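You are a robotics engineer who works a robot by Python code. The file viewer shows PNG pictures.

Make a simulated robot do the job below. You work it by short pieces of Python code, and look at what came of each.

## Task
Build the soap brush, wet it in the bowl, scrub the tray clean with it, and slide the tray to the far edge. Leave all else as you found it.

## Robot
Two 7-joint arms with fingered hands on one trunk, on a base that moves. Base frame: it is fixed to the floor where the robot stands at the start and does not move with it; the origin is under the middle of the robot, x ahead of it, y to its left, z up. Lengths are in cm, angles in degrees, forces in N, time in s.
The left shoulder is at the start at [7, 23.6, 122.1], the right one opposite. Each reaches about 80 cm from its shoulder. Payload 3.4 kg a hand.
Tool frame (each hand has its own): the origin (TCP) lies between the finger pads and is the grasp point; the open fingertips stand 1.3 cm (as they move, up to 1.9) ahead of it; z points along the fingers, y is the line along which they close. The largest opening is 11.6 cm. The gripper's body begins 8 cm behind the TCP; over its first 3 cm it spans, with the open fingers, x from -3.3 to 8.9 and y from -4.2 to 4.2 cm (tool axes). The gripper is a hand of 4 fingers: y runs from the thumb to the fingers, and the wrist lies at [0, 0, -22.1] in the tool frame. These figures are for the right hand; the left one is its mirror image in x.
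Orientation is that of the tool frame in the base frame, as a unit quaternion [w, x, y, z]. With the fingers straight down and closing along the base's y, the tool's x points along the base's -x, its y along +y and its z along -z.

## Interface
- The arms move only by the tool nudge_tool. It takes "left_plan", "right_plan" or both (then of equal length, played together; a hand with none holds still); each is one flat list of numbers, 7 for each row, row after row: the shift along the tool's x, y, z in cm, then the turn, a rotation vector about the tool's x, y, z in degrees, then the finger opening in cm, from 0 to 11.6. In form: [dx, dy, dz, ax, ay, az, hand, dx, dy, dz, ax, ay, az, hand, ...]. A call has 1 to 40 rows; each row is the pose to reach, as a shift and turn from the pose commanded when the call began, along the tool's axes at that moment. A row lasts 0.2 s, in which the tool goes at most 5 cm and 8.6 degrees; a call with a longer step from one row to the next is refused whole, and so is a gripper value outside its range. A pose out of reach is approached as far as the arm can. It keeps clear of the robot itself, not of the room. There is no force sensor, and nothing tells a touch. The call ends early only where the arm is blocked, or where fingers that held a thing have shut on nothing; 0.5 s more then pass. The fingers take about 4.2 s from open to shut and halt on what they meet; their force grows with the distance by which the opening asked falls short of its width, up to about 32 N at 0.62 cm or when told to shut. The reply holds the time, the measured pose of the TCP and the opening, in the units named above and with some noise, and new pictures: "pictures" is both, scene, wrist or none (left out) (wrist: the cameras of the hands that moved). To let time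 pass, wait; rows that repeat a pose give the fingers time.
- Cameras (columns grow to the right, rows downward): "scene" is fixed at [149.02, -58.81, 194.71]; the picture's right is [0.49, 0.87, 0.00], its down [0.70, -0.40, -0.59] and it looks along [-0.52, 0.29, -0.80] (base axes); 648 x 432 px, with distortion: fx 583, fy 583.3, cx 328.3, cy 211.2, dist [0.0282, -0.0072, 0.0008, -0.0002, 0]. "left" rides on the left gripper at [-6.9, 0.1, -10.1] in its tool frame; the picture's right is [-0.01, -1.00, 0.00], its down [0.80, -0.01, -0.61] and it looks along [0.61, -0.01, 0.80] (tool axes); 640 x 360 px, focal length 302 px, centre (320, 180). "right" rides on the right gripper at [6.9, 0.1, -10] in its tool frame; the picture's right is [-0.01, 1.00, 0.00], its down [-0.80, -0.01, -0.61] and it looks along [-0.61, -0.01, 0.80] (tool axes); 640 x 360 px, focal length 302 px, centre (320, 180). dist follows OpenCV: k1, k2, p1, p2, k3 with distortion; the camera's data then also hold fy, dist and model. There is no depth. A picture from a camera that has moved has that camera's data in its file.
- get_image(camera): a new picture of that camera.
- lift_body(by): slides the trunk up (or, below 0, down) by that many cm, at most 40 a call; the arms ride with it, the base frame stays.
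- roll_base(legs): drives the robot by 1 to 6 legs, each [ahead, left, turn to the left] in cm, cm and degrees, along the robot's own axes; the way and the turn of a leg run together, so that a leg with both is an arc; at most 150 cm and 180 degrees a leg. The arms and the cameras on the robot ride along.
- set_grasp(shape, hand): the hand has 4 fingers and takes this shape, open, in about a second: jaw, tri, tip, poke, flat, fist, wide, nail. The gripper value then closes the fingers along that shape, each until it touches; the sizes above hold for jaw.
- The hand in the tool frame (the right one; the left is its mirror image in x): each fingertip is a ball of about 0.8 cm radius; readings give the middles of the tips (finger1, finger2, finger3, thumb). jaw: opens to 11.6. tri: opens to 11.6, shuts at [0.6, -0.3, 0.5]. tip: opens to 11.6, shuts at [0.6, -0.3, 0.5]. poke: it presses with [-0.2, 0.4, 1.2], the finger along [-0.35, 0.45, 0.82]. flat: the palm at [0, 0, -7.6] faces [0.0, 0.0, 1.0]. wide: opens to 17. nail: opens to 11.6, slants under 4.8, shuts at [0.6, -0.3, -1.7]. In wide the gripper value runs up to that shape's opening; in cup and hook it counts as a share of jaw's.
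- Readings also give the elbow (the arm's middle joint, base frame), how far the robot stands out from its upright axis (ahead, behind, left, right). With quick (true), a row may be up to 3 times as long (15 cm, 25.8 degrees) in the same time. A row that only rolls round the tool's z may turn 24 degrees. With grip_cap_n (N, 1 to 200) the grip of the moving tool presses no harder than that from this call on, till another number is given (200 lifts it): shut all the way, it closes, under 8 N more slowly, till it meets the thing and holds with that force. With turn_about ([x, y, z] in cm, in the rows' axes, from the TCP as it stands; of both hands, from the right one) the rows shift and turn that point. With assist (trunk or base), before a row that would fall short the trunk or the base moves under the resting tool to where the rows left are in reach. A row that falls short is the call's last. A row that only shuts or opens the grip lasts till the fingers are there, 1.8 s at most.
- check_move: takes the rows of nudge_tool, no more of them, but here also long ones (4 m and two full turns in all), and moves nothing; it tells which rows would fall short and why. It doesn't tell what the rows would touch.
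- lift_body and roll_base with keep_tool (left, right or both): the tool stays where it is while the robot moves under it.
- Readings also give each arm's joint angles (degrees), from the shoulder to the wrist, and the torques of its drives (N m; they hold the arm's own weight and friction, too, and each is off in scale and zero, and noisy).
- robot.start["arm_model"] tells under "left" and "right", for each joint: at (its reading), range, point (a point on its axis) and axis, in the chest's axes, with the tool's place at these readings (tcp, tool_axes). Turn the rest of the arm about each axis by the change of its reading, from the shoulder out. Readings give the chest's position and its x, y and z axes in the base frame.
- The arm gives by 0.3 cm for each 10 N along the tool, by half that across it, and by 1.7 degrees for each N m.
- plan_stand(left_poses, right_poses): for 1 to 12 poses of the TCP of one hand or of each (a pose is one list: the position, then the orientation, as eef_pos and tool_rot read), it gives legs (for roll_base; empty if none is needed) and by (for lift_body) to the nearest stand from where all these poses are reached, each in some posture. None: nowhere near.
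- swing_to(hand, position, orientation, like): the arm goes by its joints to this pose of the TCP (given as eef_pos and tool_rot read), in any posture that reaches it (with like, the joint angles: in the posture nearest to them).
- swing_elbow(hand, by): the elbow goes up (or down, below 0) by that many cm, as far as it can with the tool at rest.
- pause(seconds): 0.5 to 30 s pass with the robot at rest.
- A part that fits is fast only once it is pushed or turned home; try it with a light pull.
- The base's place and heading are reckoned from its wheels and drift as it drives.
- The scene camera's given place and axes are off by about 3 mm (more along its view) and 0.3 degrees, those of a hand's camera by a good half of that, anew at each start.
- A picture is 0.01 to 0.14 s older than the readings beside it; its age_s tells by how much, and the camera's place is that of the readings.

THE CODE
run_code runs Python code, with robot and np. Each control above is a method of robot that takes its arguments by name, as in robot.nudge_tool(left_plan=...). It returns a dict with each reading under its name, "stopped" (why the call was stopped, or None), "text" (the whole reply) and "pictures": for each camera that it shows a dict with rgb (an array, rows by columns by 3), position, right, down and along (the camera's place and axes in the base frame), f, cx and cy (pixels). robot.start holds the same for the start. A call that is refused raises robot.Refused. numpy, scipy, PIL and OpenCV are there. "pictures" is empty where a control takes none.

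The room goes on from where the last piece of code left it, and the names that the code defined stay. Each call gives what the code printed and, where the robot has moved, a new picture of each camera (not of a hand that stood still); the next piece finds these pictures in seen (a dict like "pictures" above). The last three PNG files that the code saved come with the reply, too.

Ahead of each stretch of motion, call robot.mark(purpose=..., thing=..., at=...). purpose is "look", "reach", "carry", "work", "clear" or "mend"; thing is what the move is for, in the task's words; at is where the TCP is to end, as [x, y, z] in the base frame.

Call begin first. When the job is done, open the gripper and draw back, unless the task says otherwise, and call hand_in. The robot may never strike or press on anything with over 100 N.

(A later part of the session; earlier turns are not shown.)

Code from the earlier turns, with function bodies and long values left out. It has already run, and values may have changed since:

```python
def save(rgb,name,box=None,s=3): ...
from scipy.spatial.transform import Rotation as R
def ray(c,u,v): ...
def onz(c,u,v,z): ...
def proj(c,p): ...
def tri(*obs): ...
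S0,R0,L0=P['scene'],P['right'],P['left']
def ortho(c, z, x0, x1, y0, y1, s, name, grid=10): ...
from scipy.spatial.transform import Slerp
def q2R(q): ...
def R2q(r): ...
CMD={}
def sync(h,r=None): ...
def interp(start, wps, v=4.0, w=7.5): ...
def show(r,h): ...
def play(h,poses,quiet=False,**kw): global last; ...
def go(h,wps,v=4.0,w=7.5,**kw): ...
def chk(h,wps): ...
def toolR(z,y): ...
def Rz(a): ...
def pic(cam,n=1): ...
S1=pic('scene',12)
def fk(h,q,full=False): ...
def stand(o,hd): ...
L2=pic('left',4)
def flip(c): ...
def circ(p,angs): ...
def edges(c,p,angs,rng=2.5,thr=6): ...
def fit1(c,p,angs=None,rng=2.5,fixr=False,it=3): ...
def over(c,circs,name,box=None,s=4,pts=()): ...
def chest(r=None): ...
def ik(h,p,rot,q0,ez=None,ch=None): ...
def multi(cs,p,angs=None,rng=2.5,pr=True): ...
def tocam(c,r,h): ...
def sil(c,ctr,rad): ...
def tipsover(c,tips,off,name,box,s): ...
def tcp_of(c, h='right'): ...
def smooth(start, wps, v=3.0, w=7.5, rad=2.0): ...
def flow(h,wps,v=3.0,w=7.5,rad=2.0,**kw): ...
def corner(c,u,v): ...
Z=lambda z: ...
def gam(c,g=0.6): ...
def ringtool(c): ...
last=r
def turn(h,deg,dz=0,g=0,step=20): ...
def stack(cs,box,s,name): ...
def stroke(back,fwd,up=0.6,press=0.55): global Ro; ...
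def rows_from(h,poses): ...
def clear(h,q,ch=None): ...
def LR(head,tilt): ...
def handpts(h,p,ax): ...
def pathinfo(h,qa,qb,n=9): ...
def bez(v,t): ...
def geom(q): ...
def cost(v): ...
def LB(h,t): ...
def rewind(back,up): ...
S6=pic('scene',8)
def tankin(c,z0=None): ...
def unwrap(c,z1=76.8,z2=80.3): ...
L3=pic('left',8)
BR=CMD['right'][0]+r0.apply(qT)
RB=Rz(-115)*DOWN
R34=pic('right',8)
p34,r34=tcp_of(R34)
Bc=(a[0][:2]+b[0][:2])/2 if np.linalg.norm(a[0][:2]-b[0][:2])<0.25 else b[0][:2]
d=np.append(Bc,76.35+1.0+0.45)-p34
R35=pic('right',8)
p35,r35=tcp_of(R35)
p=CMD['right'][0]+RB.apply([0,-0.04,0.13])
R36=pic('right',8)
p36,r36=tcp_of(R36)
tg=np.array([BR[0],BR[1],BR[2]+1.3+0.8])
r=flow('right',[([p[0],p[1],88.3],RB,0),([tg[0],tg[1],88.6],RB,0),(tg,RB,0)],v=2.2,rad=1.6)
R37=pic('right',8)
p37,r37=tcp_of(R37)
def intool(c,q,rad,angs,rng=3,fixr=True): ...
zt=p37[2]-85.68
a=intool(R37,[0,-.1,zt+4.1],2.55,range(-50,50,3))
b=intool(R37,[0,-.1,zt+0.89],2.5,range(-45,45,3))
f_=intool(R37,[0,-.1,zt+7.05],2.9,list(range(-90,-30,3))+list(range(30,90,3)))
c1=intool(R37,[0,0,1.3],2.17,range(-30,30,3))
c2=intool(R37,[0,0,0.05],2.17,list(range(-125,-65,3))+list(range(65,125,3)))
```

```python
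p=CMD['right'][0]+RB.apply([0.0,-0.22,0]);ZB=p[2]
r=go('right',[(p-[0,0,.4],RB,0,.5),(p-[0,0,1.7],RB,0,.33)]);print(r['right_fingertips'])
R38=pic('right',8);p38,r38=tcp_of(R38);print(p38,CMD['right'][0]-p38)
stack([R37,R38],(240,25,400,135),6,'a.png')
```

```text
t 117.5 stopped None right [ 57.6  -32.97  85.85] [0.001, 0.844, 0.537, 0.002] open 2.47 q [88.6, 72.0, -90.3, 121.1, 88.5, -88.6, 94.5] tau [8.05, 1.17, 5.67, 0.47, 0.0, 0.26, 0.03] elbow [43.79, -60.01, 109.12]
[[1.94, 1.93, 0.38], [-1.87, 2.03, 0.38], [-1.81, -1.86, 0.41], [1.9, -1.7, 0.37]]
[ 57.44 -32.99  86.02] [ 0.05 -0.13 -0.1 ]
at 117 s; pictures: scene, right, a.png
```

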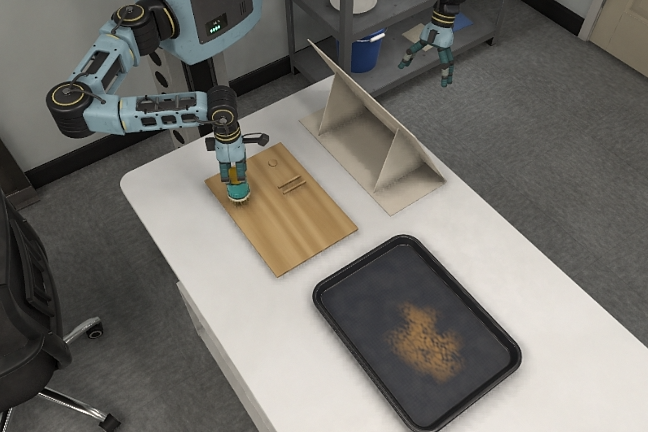

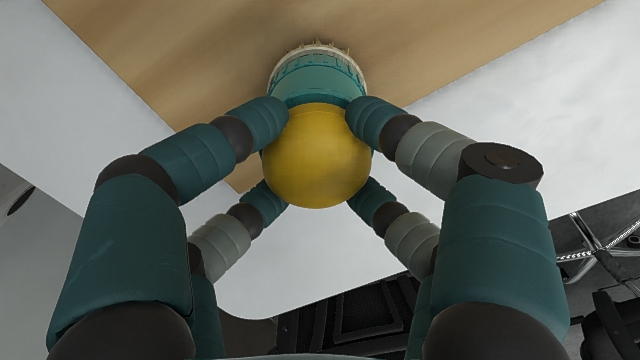

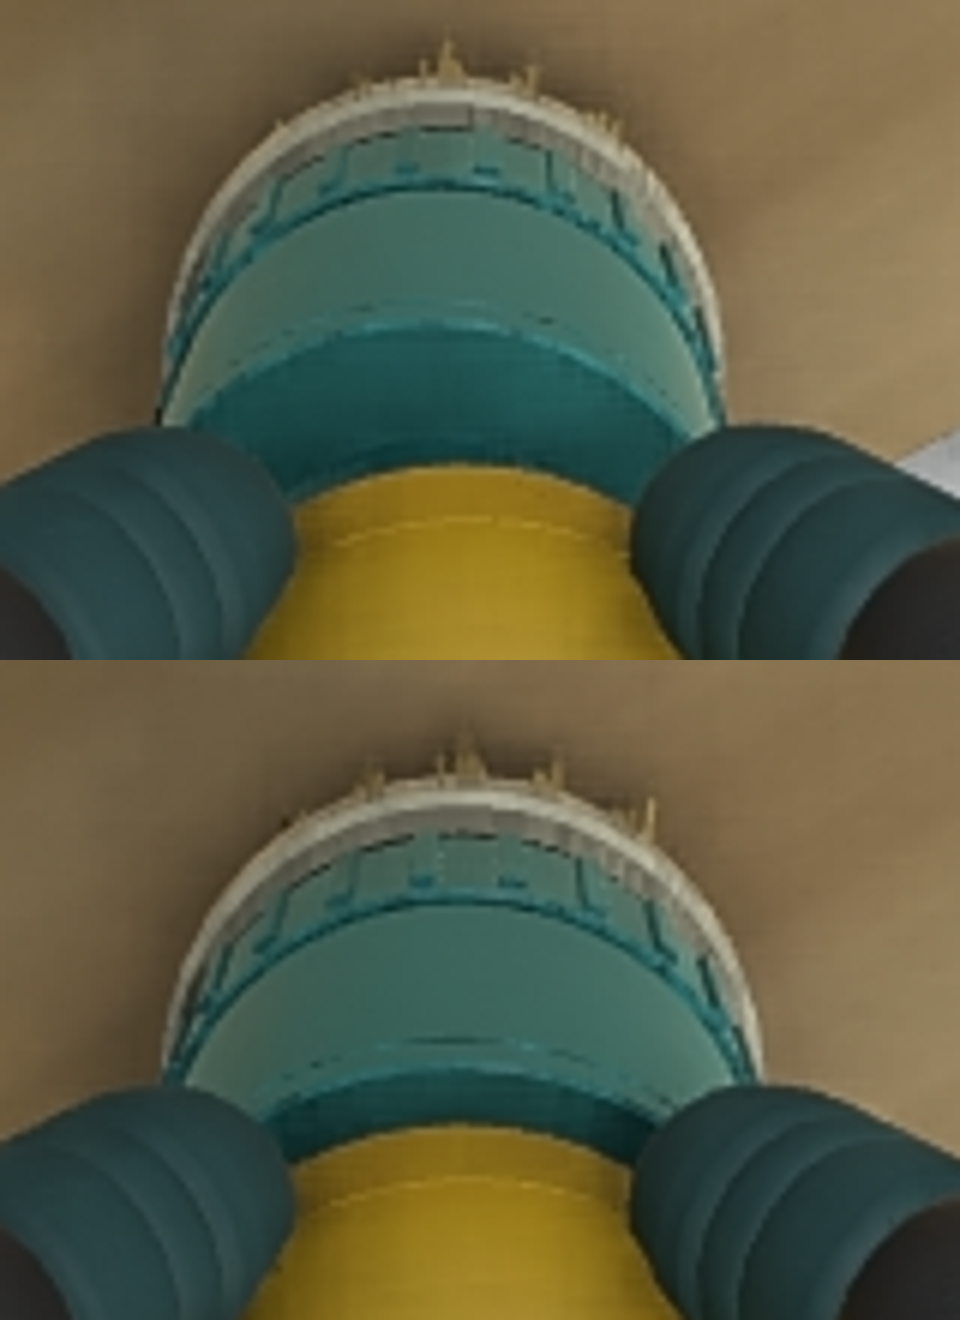

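```python
p=CMD['right'][0]
robot.mark(purpose="work",thing="click the button onto the tank",at=(p-[0,0,1.1]).tolist())
r=go('right',[(p-[0,0,1.15],RB,0,.25)],grip_cap_n=28);print(r['right_fingertips'])
R39=pic('right',8);p39,r39=tcp_of(R39);print(p39,CMD['right'][0]-p39)
stack([R38,R39],(240,25,400,135),6,'a.png')
def col(c,u0=313,u1=321,v0=40,v1=125): return c['rgb'][v0:v1,u0:u1].astype(float).mean(1)
def edgesv(c):
    x=col(c);g=np.linalg.norm(np.diff(x,axis=0),axis=1);out=[]
    for i in range(1,len(g)-1):
        if g[i]>=g[i-1] and g[i]>g[i+1] and g[i]>12: out.append(round(40.5+i+(g[i+1]-g[i-1])/(g[i-1:i+2].sum()),1))
    return out
print(np.array(edgesv(R38)),np.array(edgesv(R39)))
```

```text
t 118.8 stopped None right [ 57.53 -32.8   85.64] [0.003, 0.845, 0.535, 0.001] open 2.51 q [88.0, 71.7, -90.4, 120.8, 88.0, -88.4, 94.5] tau [-0.02, -0.64, -0.59, 0.91, 0.58, 0.77, 0.07] elbow [44.12, -60.12, 108.65]
[[1.85, 1.87, 0.2], [-1.87, 2.03, 0.38], [-1.81, -1.86, 0.41], [1.92, -1.56, 0.29]]
[ 57.19 -32.91  85.88] [ 0.3  -0.21 -1.11]
[ 43.5  46.3  48.7  54.1  65.2  88.1  92.6 102.3 110.8] [ 42.2  44.6  46.7  49.4  53.8  66.1  90.1  93.7  95.5 103.5 112.5]
at 119 s; pictures: scene, a.png
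```

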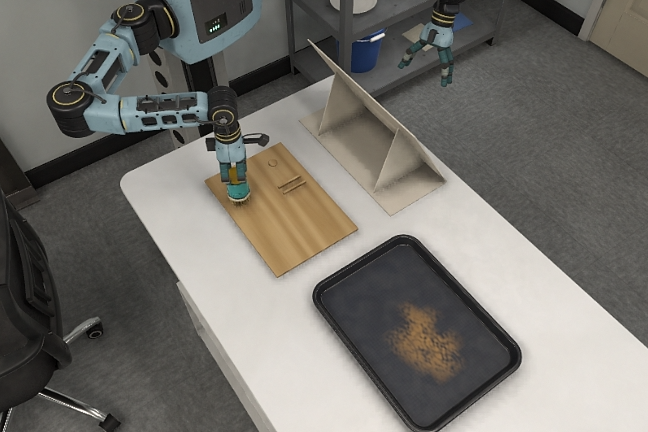

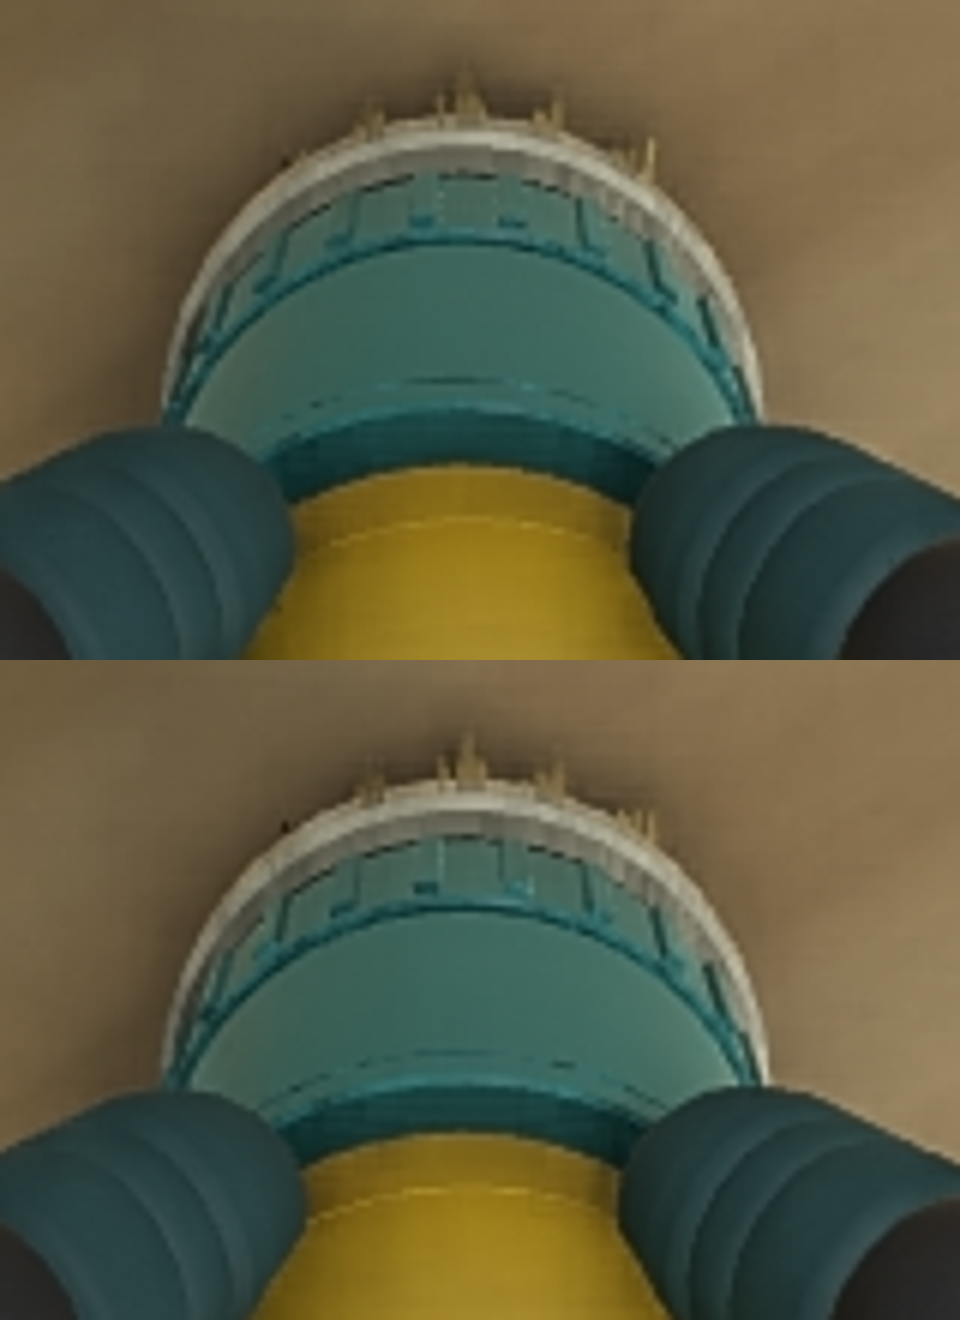

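```python
p=CMD['right'][0]
robot.mark(purpose="work",thing="light pull on the button",at=(p+[0,0,2.2]).tolist())
r=go('right',[(p+[0,0,2.2],RB,0,.75)]);print(r['right_fingertips'])
R40=pic('right',8);p40,r40=tcp_of(R40);print(p40,CMD['right'][0]-p40)
stack([R39,R40],(200,25,440,205),4,'a.png')
print(np.array(edgesv(R40)))
S7=pic('scene',8);stack([S6,S7],(215,160,265,212),11,'b.png')
```

```text
t 119.9 stopped None right [ 57.57 -32.89  86.8 ] [0.002, 0.844, 0.536, 0.002] open 2.53 q [89.1, 72.1, -88.9, 121.3, 89.6, -90.1, 94.6] tau [9.02, 0.33, 5.99, 0.14, 0.05, 0.08, -0.01] elbow [43.92, -60.45, 109.19]
[[1.85, 1.87, 0.2], [-1.87, 2.03, 0.38], [-1.81, -1.86, 0.41], [1.99, -1.48, 0.23]]
[ 57.33 -32.94  87.08] [ 0.16 -0.19 -0.11]
[ 43.5  47.8  58.1  83.1 102.5 111.7]
at 120 s; pictures: scene, right, a.png, b.png
```

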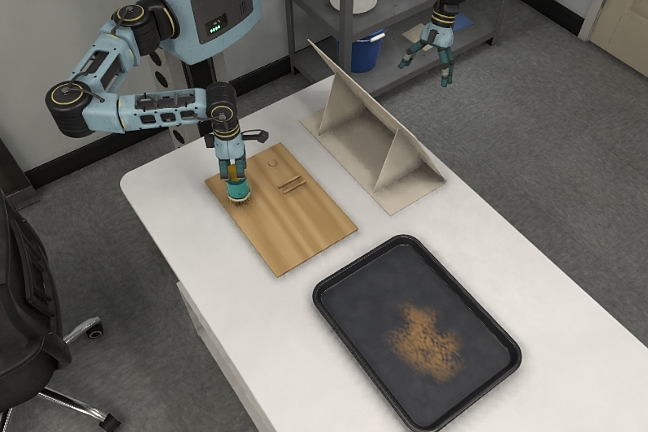

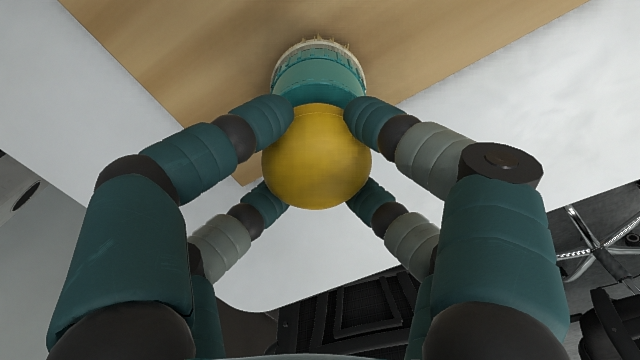

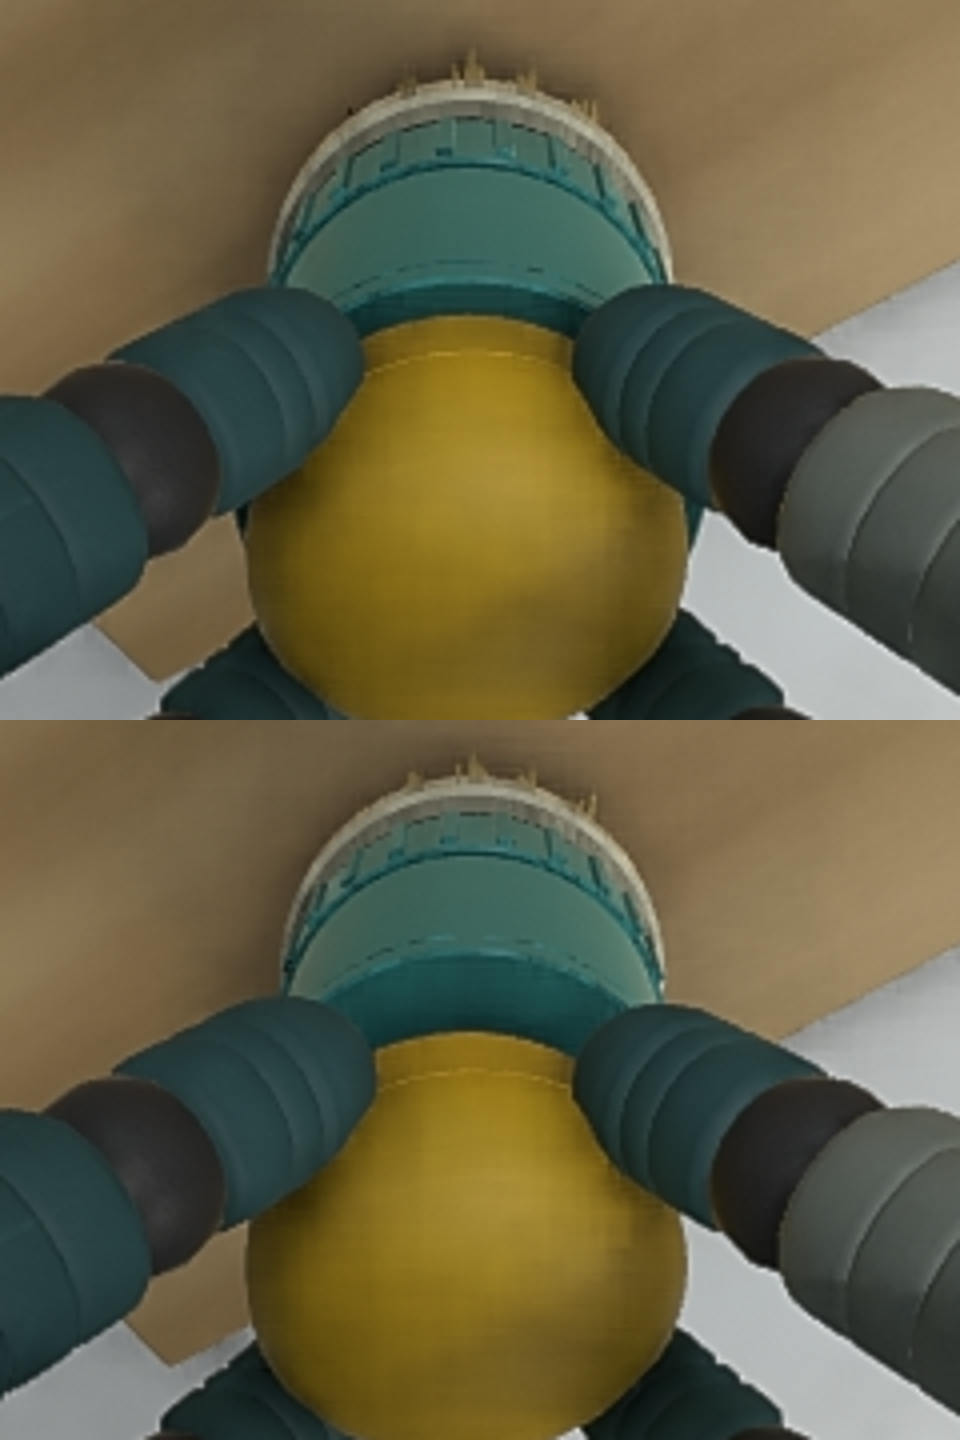

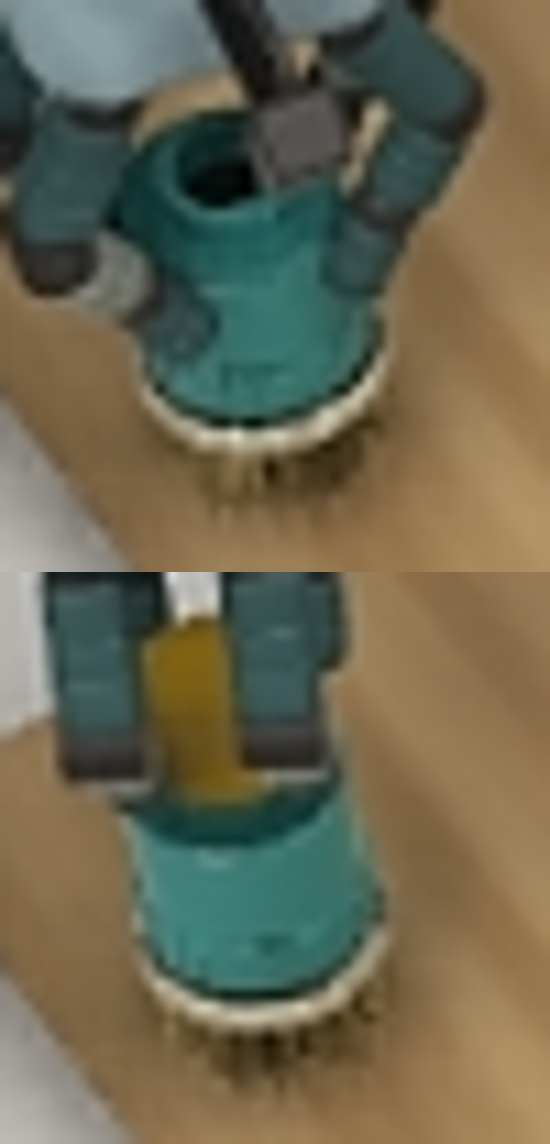

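```python
zt=p40[2]-85.68
b=intool(R40,[0,0,zt+4.1],2.55,range(-50,50,3));c1=intool(R40,[0,0,1.28],2.17,range(-25,25,3));print(b[0],c1[0])
d=np.clip((b[0]-c1[0])*[1,1,0],-.15,.15)
p=CMD['right'][0]+RB.apply(d);Z=lambda z:np.array([p[0],p[1],z])
robot.mark(purpose="mend",thing="button, set on and pressed again",at=Z(87.).tolist())
r=go('right',[(Z(87.9),RB,0,1),(Z(86.9),RB,0,.5),(Z(85.92),RB,0,.25),(None,RB,4.8)])
R41=pic('right',8);print(np.array(edgesv(R41)))
r=play('right',[(Z(87.4),RB,4.8),(Z(88.9),RB,4.8),(Z(88.9),RB,0),(Z(88.4),RB,0),(Z(88),RB,0),(Z(87.6),RB,0),(Z(87.2),RB,0)]);print(r['right_fingertips'])
R42=pic('right',8);p42,r42=tcp_of(R42);print(p42,CMD['right'][0]-p42,np.array(edgesv(R42)))
stack([R41,R42],(200,25,440,225),4,'a.png')
```

```text
[0.07 0.03 5.5 ] [-0.04 -0.    1.28]
t 122.5 stopped None right [ 57.66 -32.71  85.86] [0.001, 0.844, 0.536, 0.001] open 4.9 q [87.6, 71.7, -89.2, 120.9, 88.4, -89.0, 94.6] tau [8.75, 1.1, 5.81, 0.42, -0.01, 0.16, 0.02] elbow [43.7, -60.17, 108.57]
[ 44.2  46.7  48.7  51.5  55.7  57.3  68.2  94.7  96.4 105.7 114.8]
t 126.4 stopped None right [ 57.57 -32.72  87.51] [0.002, 0.845, 0.535, 0.001] open 0.02 q [88.9, 71.7, -88.2, 120.8, 89.8, -90.7, 94.5] tau [5.38, 0.88, 3.12, -0.6, -0.63, 0.27, 0.03] elbow [43.91, -60.27, 109.36]
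[[1.86, 0.62, 0.45], [-1.85, 1.01, 0.47], [-1.89, -0.45, 0.29], [1.95, -0.68, 0.42]]
[ 57.38 -32.82  87.84] [ 0.19 -0.22 -0.64] [42.5 46.8 55.6 57.3 76.1 80.5 87.5 94.7 97.7]
at 126 s; pictures: scene, right, a.png
```

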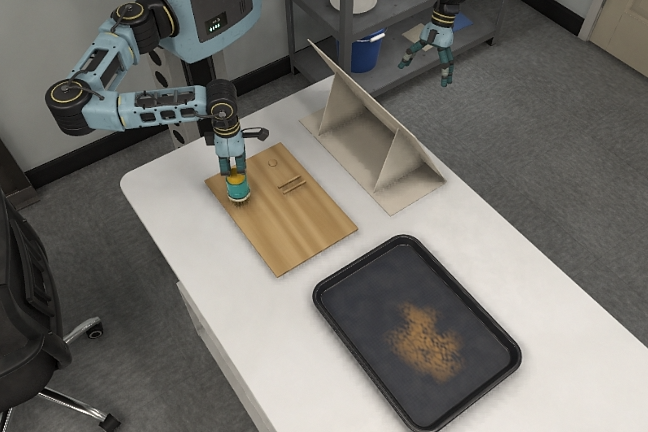

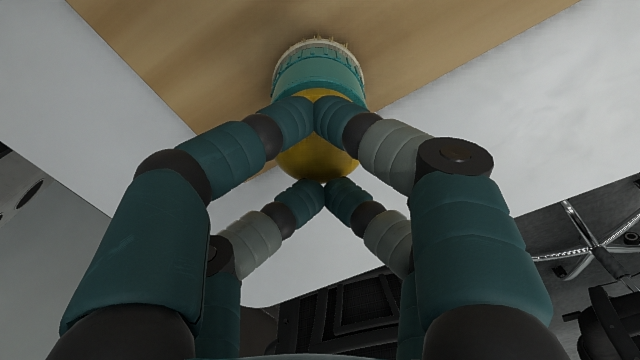

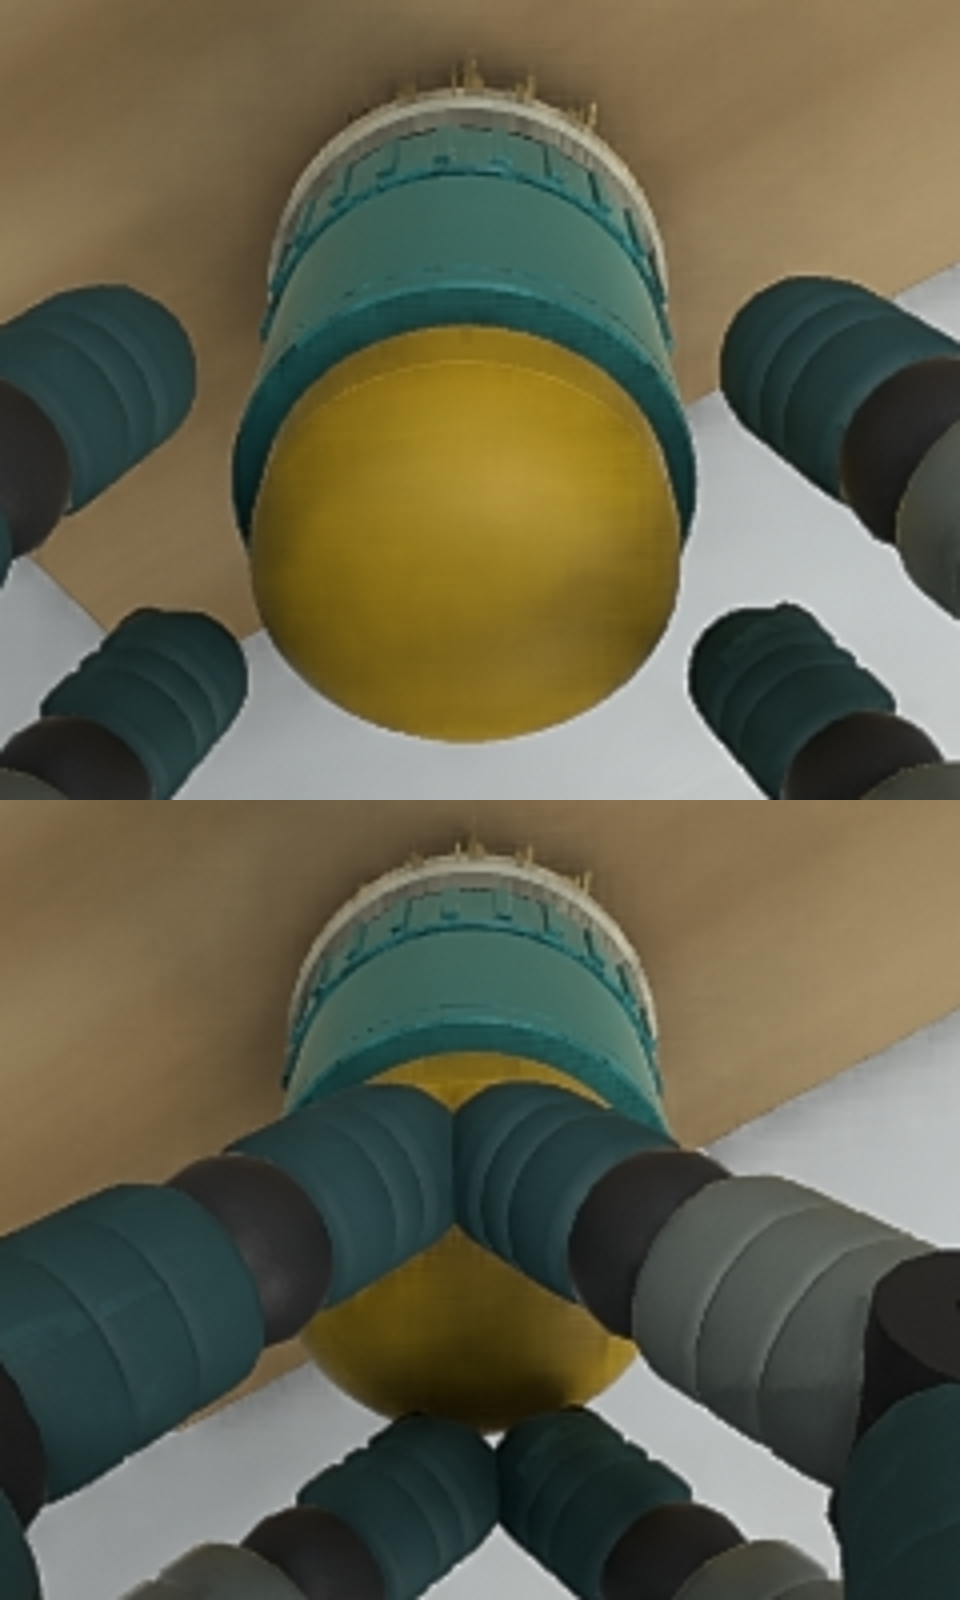

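```python
robot.mark(purpose="work",thing="click the button onto the tank",at=Z(85.85).tolist())
r=go('right',[(Z(85.85),RB,0,.25)]);print(r['right_fingertips'])
R43=pic('right',8);p43,r43=tcp_of(R43);print(p43,CMD['right'][0]-p43,np.array(edgesv(R43)))
stack([R42,R43],(230,25,410,195),5,'a.png')
```

```text
t 127.9 stopped None right [ 57.48 -32.71  87.46] [0.008, 0.845, 0.535, 0.002] open 0.18 q [88.5, 71.2, -88.3, 120.5, 89.0, -90.6, 94.7] tau [-5.03, -0.68, -4.54, 0.45, 0.17, 1.35, 0.02] elbow [43.99, -60.16, 109.58]
[[1.86, 0.63, 0.41], [-1.91, 1.06, 0.29], [-1.84, -0.42, 0.16], [1.95, -0.68, 0.42]]
[ 57.39 -32.83  87.68] [ 0.18 -0.21 -1.83] [ 42.7  46.7  54.6  57.1  76.9  81.4  88.5  98.7 101.4 103.3]
at 128 s; pictures: scene, a.png
```

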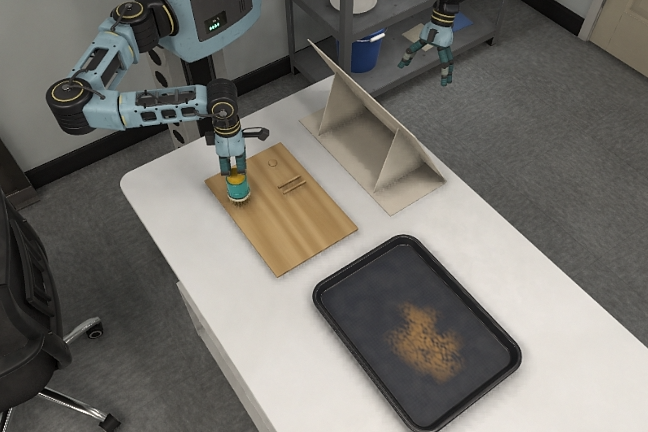

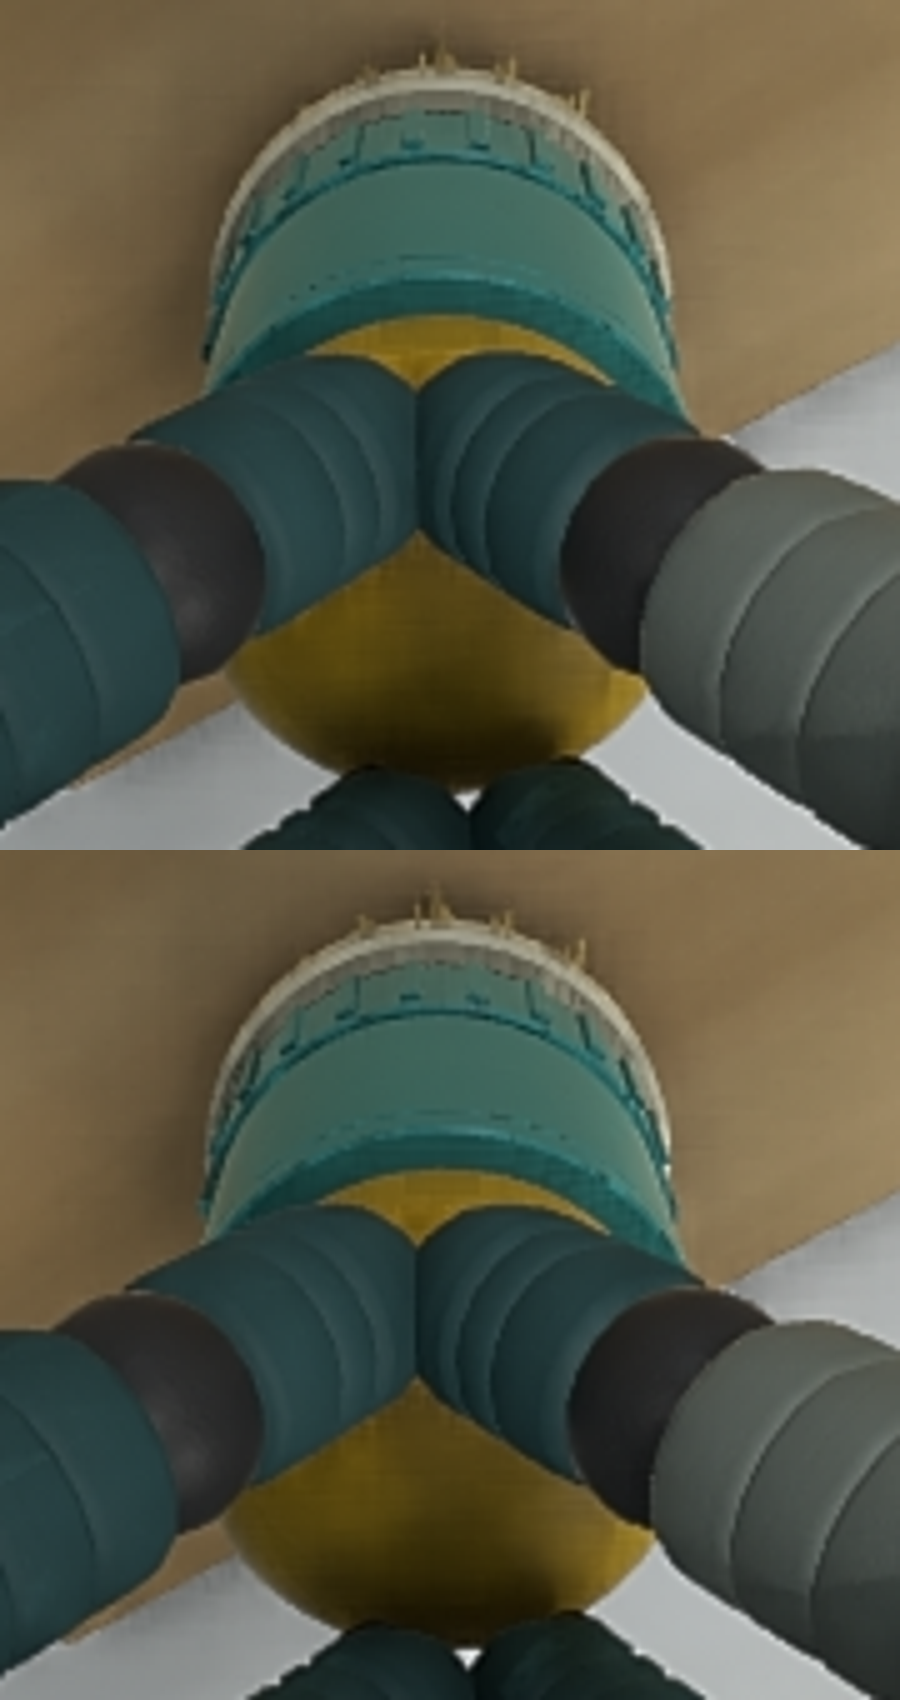

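```python
robot.mark(purpose="work",thing="light pull on the button",at=Z(87.1).tolist())
r=play('right',[(Z(87),RB,0),(Z(88.2),RB,0),(Z(88.2),RB,4.8),(Z(87),RB,4.8),(Z(85.95),RB,4.8)],quiet=True)
R44=pic('right',8);print(np.array(edgesv(R44)))
r=play('right',[(Z(85.95),RB,0),(Z(86.5),RB,0),(Z(87.1),RB,0)],grip_cap_n=12);print(r['right_fingertips'])
R45=pic('right',8);p45,r45=tcp_of(R45);print(p45,CMD['right'][0]-p45,np.array(edgesv(R45)))
stack([R41,R44,R45],(230,25,410,135),4.5,'a.png')
```

```text
[ 43.4  45.6  47.5  50.5  54.8  65.6  67.4  90.2  94.6 102.5 107.6 111.7]
t 132.5 stopped None right [ 57.64 -32.65  87.07] [0.0, 0.844, 0.536, 0.002] open 2.38 q [87.3, 71.8, -87.3, 121.0, 89.1, -90.4, 94.5] tau [9.37, 1.43, 6.18, 0.32, -0.02, 0.1, 0.03] elbow [44.02, -60.5, 109.1]
[[1.87, 1.62, 0.4], [-1.91, 2.1, 0.43], [-1.85, -2.12, 0.41], [1.93, -1.7, 0.4]]
[ 57.44 -32.85  87.28] [ 0.13 -0.18 -0.18] [ 43.6  45.8  48.4  53.8  64.7  66.2  93.7  95.4 103.2 111.6]
at 132 s; pictures: scene, right, a.png
```

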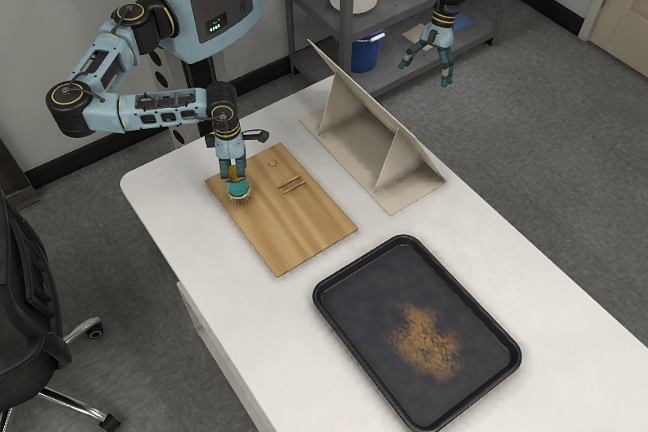

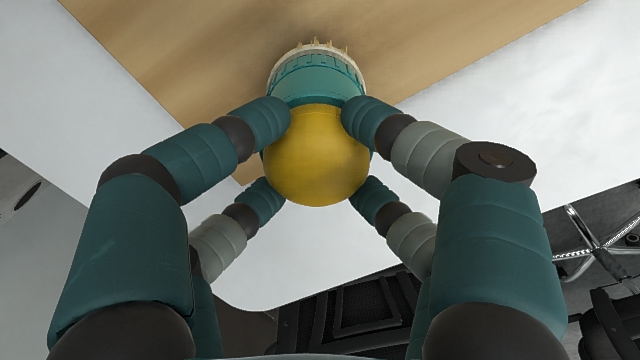

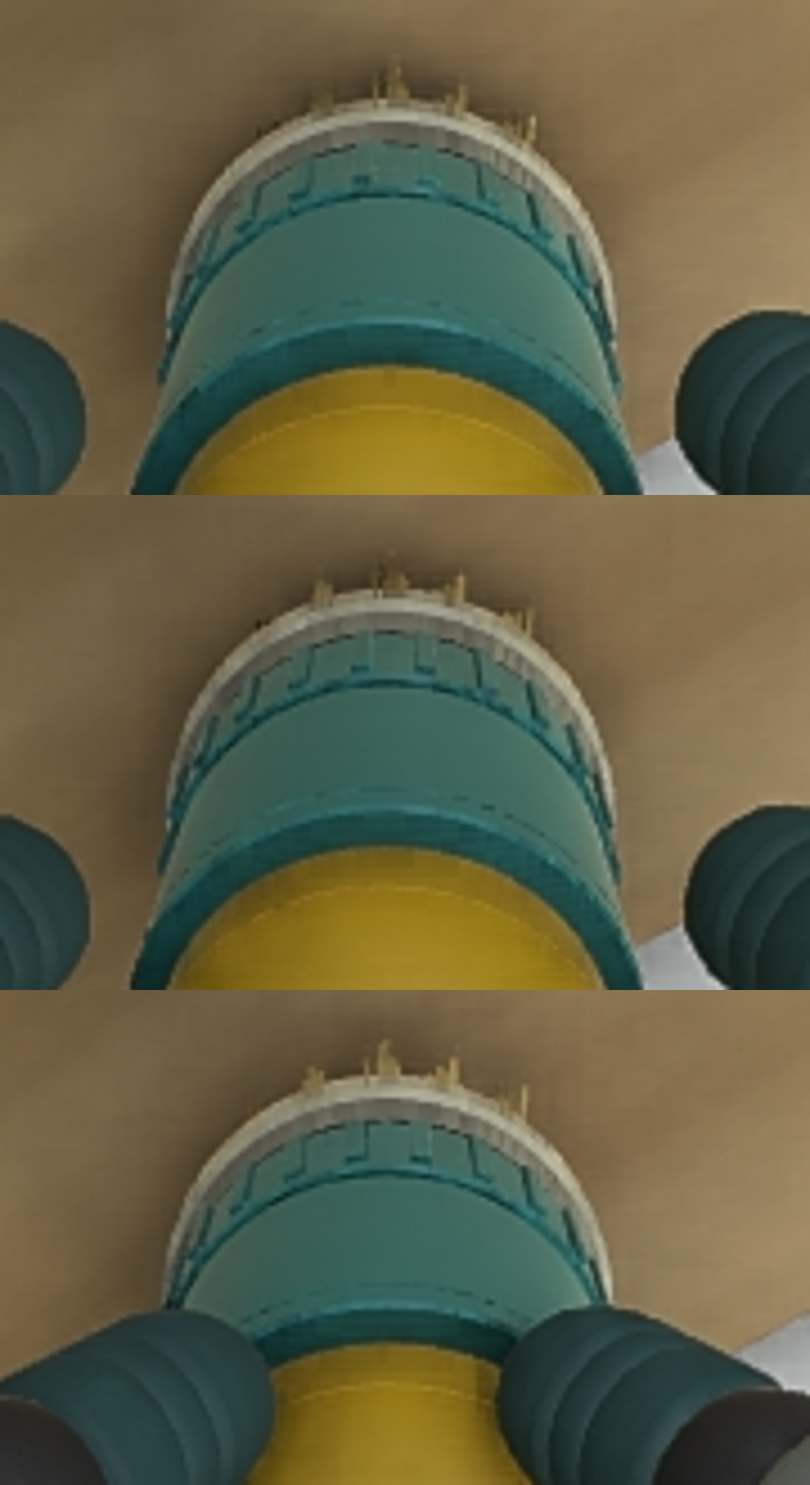

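```python
robot.mark(purpose="reach",thing="soap brush, by its tank",at=Z(81.3).tolist())
r=play('right',[(Z(86.4),RB,0),(Z(85.93),RB,0),(Z(85.93),RB,6.2),(Z(84.5),RB,6.2),(Z(83),RB,6.2),(Z(82),RB,6.2),(Z(81.3),RB,6.2)],grip_cap_n=200)
R46=pic('right',8);p46,r46=tcp_of(R46)
print(intool(R46,[0,0,p46[2]-85.68+4.1],2.55,range(-50,50,3),rng=4))
print('shelf',onz(L0,293,184,0),onz(L0,297,184,0),onz(S1,493,43,0),onz(S1,350,66,25),onz(S1,340,66,25))
print('far leg',onz(L2,603,29,0),onz(L3,620,50,0),onz(L3,585,155,0))
save(gam(L2,.8),'a.png',(340,0,640,360),3)
save(gam(L3,.8),'b.png',(440,0,640,360),3)
```

```text
t 135.2 stopped None right [ 57.58 -32.79  81.39] [0.0, 0.844, 0.536, 0.002] open 6.17 q [84.7, 71.0, -94.7, 119.8, 83.4, -82.3, 94.8] tau [8.22, 1.52, 5.69, 0.8, -0.08, 0.22, 0.05] elbow [44.09, -60.22, 107.69]
(array([ 0.27, -0.21, -0.05]), array([ 57.39, -32.45,  81.58,   2.55]), (0.005, 27))
shelf [-18.43  45.56   0.  ] [-18.42  43.91   0.  ] [-28.97 141.46   0.  ] [-24.8   50.73  25.  ] [-26.98  46.88  25.  ]
far leg [175.51  22.17   0.  ] [175.05  22.4    0.  ] [237.12 -19.28   0.  ]
at 135 s; pictures: scene, right, a.png, b.png
```

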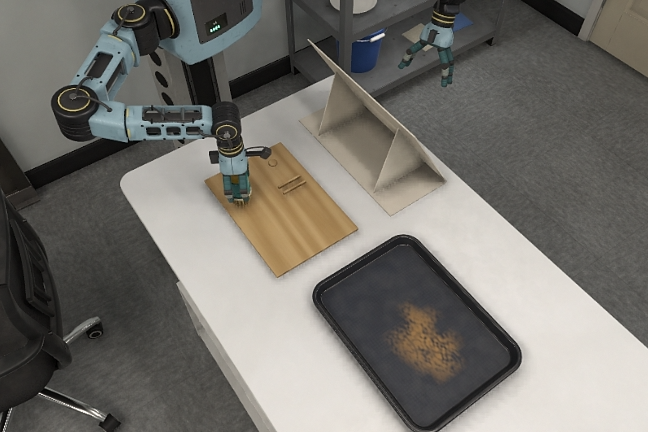

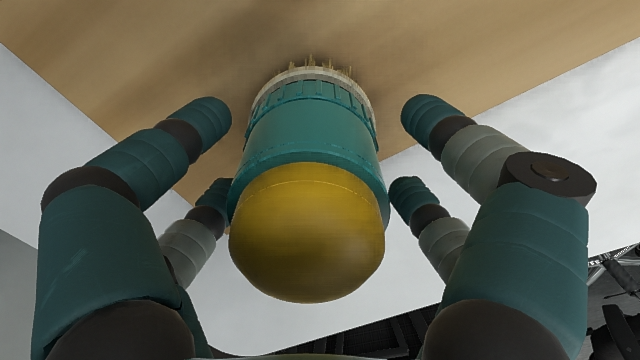

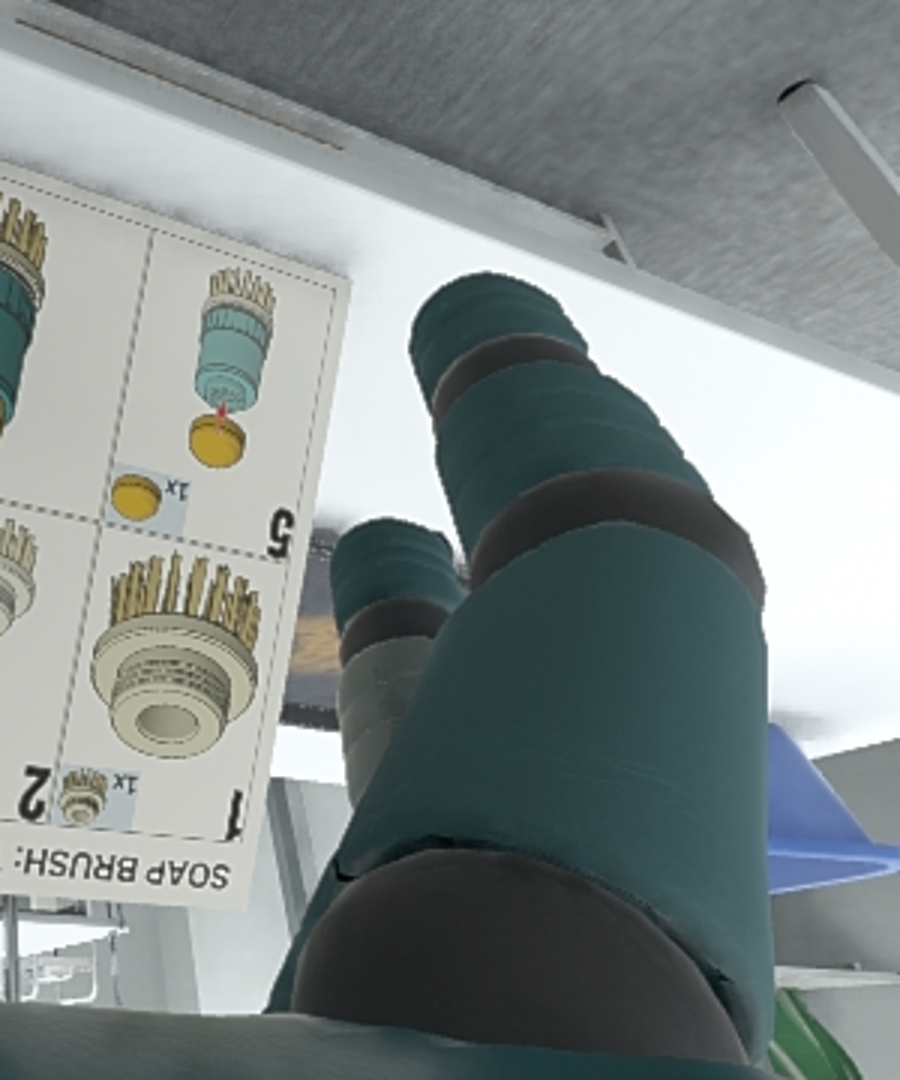

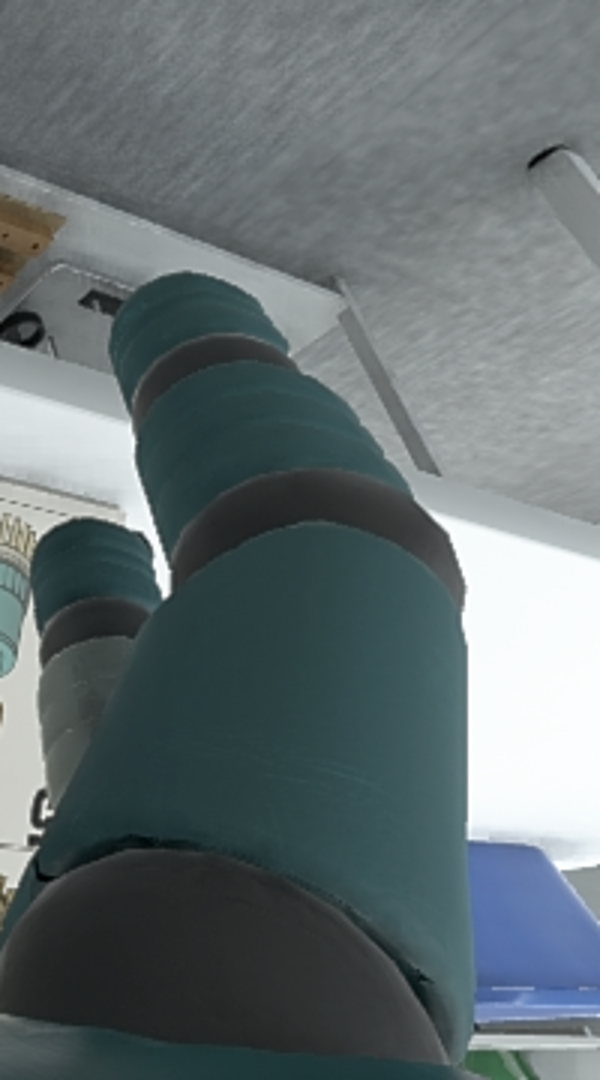

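```python
print('trolley corner',onz(L3,552,93,0))
def play2(pl_,pr_,**kw):
    global last
    n=max(len(pl_),len(pr_));pl_=pl_+[pl_[-1]]*(n-len(pl_));pr_=pr_+[pr_[-1]]*(n-len(pr_))
    for i in range(0,n,40):
        a,b=pl_[i:i+40],pr_[i:i+40]
        r=robot.nudge_tool(left_plan=rows_from('left',a),right_plan=rows_from('right',b),**kw);last=r
        CMD['left']=[np.array(a[-1][0]),a[-1][1],a[-1][2]];CMD['right']=[np.array(b[-1][0]),b[-1][1],b[-1][2]]
        if r['stopped']: print(r['text']);sync('left');sync('right');break
    show(r,'left');show(r,'right');return r
def lin(h,p,rot,g,n,start=None):
    p0,r0,g0=start or CMD[h];sl=Slerp([0,1],R.concatenate([r0,rot]))
    return [(p0+(np.array(p)-p0)*i/n,sl(i/n),g) for i in range(1,n+1)]
p=CMD['right'][0]+RB.apply([0.24,-0.19,0])
r=play('right',[(p,RB,5.6),(p,RB,0),(p,RB,0)]);print(r['right_fingertips'])
R47=pic('right',8);p47,r47=tcp_of(R47);print(p47)
BZ=r['right_eef_pos'][2]
robot.mark(purpose="carry",thing="soap brush to the bowl",at=[165,-22,100])
sync('left')
Rl2=Rz(100)*CMD['left'][1]
pL=lin('left',CMD['left'][0]+[3,7,3],Rl2,11.6,13);pR=lin('right',p+[0,0,10],Rz(100)*RB,0,13)
pR=[(pp+[0,0,min(2,2*(12-i)/6)],rr,g) for i,(pp,rr,g) in enumerate(pR)]
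pR=[(p+[0,0,1.2],RB,0)]+pR;pL=pL+[pL[-1]]
print(robot.check_move(left_plan=rows_from('left',pL),right_plan=rows_from('right',pR))['text'])
```

```text
trolley corner [174.5   -0.72   0.  ]
t 136.9 stopped None right [ 57.62 -32.56  81.13] [0.0, 0.844, 0.536, 0.002] open 3.51 q [84.5, 70.4, -94.7, 119.8, 83.2, -82.2, 95.3] tau [8.95, 1.31, 5.99, 0.88, 0.01, 0.2, 0.03] elbow [44.24, -59.7, 107.59]
[[1.98, 2.32, 0.38], [-1.88, 2.57, 0.39], [-1.87, -2.49, 0.46], [1.99, -2.25, 0.21]]
[ 57.46 -32.51  81.51]
every row is in reach
left fingertips at the last pose, as now bent (base frame): [[57.7, 27.8, 90.1], [60.6, 29.9, 91.5], [52.8, 40.5, 91.5], [50.0, 38.4, 90.1]]
right fingertips at the last pose, as now bent (base frame): [[56.3, -29.8, 90.8], [60.0, -30.5, 90.8], [58.7, -35.4, 90.8], [55.0, -34.1, 90.9]]
at 137 s; pictures: scene, right
```

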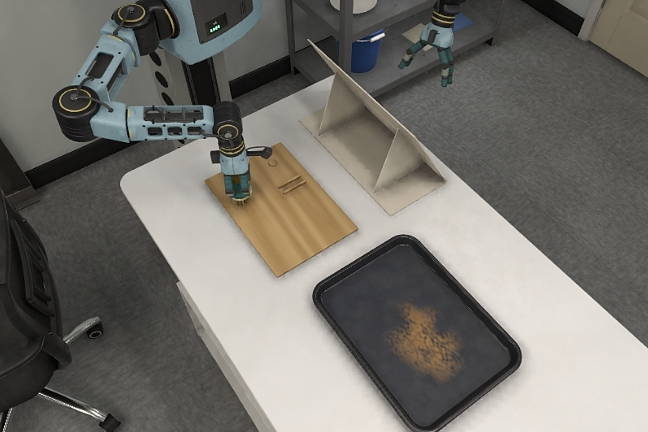

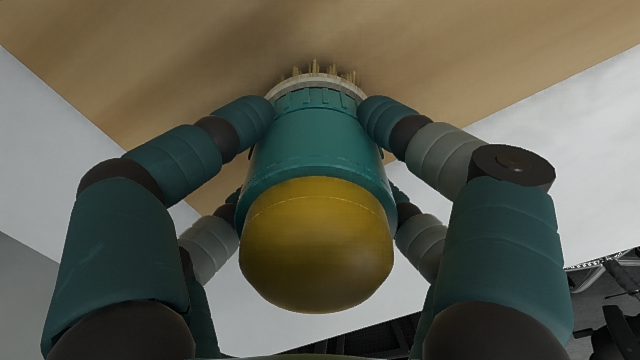

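```python
r=play2(pL,pR)
if not r['stopped']:
    r=robot.lift_body(by=22);last=r;print(r['text']);sync('left');sync('right')
    L4=pic('left',4);R48=pic('right',4);S8=pic('scene',4)
    save(flip(L4),'a.png',None,2)
```

```text
t 140.5 stopped None left [54.98 34.12 91.28] [-0.06, 0.933, 0.307, 0.181] open 11.59 q [58.9, 45.1, -37.5, 82.8, -130.8, 96.1, 124.3] tau [11.34, 4.74, 5.91, 3.33, -0.13, -0.47, -0.12] elbow [19.85, 27.08, 100.92]
t 140.5 stopped None right [ 57.5  -32.58  91.16] [0.002, 0.133, 0.991, 0.0] open 3.48 q [92.2, 70.8, -84.9, 120.4, 94.1, -95.8, -4.8] tau [8.65, 0.58, 6.19, 0.21, -0.06, 0.04, 0.07] elbow [44.04, -60.07, 109.87]
t: 144.1
left_eef_pos: [55.1, 33.95, 113.28]
left_tool_rot: [-0.06, 0.933, 0.307, 0.181]
left_opening: 11.59
left_shape: jaw
left_fingertips: [[-1.94, 6.56, 0.47], [1.92, 6.63, 0.48], [1.93, -6.62, 0.51], [-1.9, -6.6, 0.51]]
left_joint angles: [59.2, 45.0, -37.2, 82.7, -130.8, 96.7, 124.0]
left_joint torques: [12.19, 4.38, 6.05, 3.42, -0.11, -0.34, -0.08]
left_elbow: [20.05, 27.14, 122.56]
right_eef_pos: [57.59, -32.6, 113.13]
right_tool_rot: [0.002, 0.133, 0.991, 0.0]
right_opening: 3.38
right_shape: jaw
right_fingertips: [[1.88, 2.19, 0.35], [-1.93, 2.46, 0.44], [-1.87, -2.49, 0.46], [1.88, -2.22, 0.26]]
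right_joint angles: [95.4, 70.9, -87.7, 120.4, 95.0, -95.3, -4.8]
right_joint torques: [9.4, 0.57, 6.12, 0.12, 0.04, 0.05, 0.04]
right_elbow: [43.96, -59.92, 132.06]
trunk travel left (down, up): [-81.8, 12.2]
robot x, y, heading: [10.2, -21.06, 20.0]
stands out: [66.1, 26.3, 49.1, 55.1]
chest position: [10.24, -20.74, 130.98]
chest axes: [[0.9387, 0.3447, -0.003], [-0.3447, 0.9387, 0.0001], [0.0028, 0.0009, 1.0]]
at 144 s; pictures: scene, right, left, a.png
```

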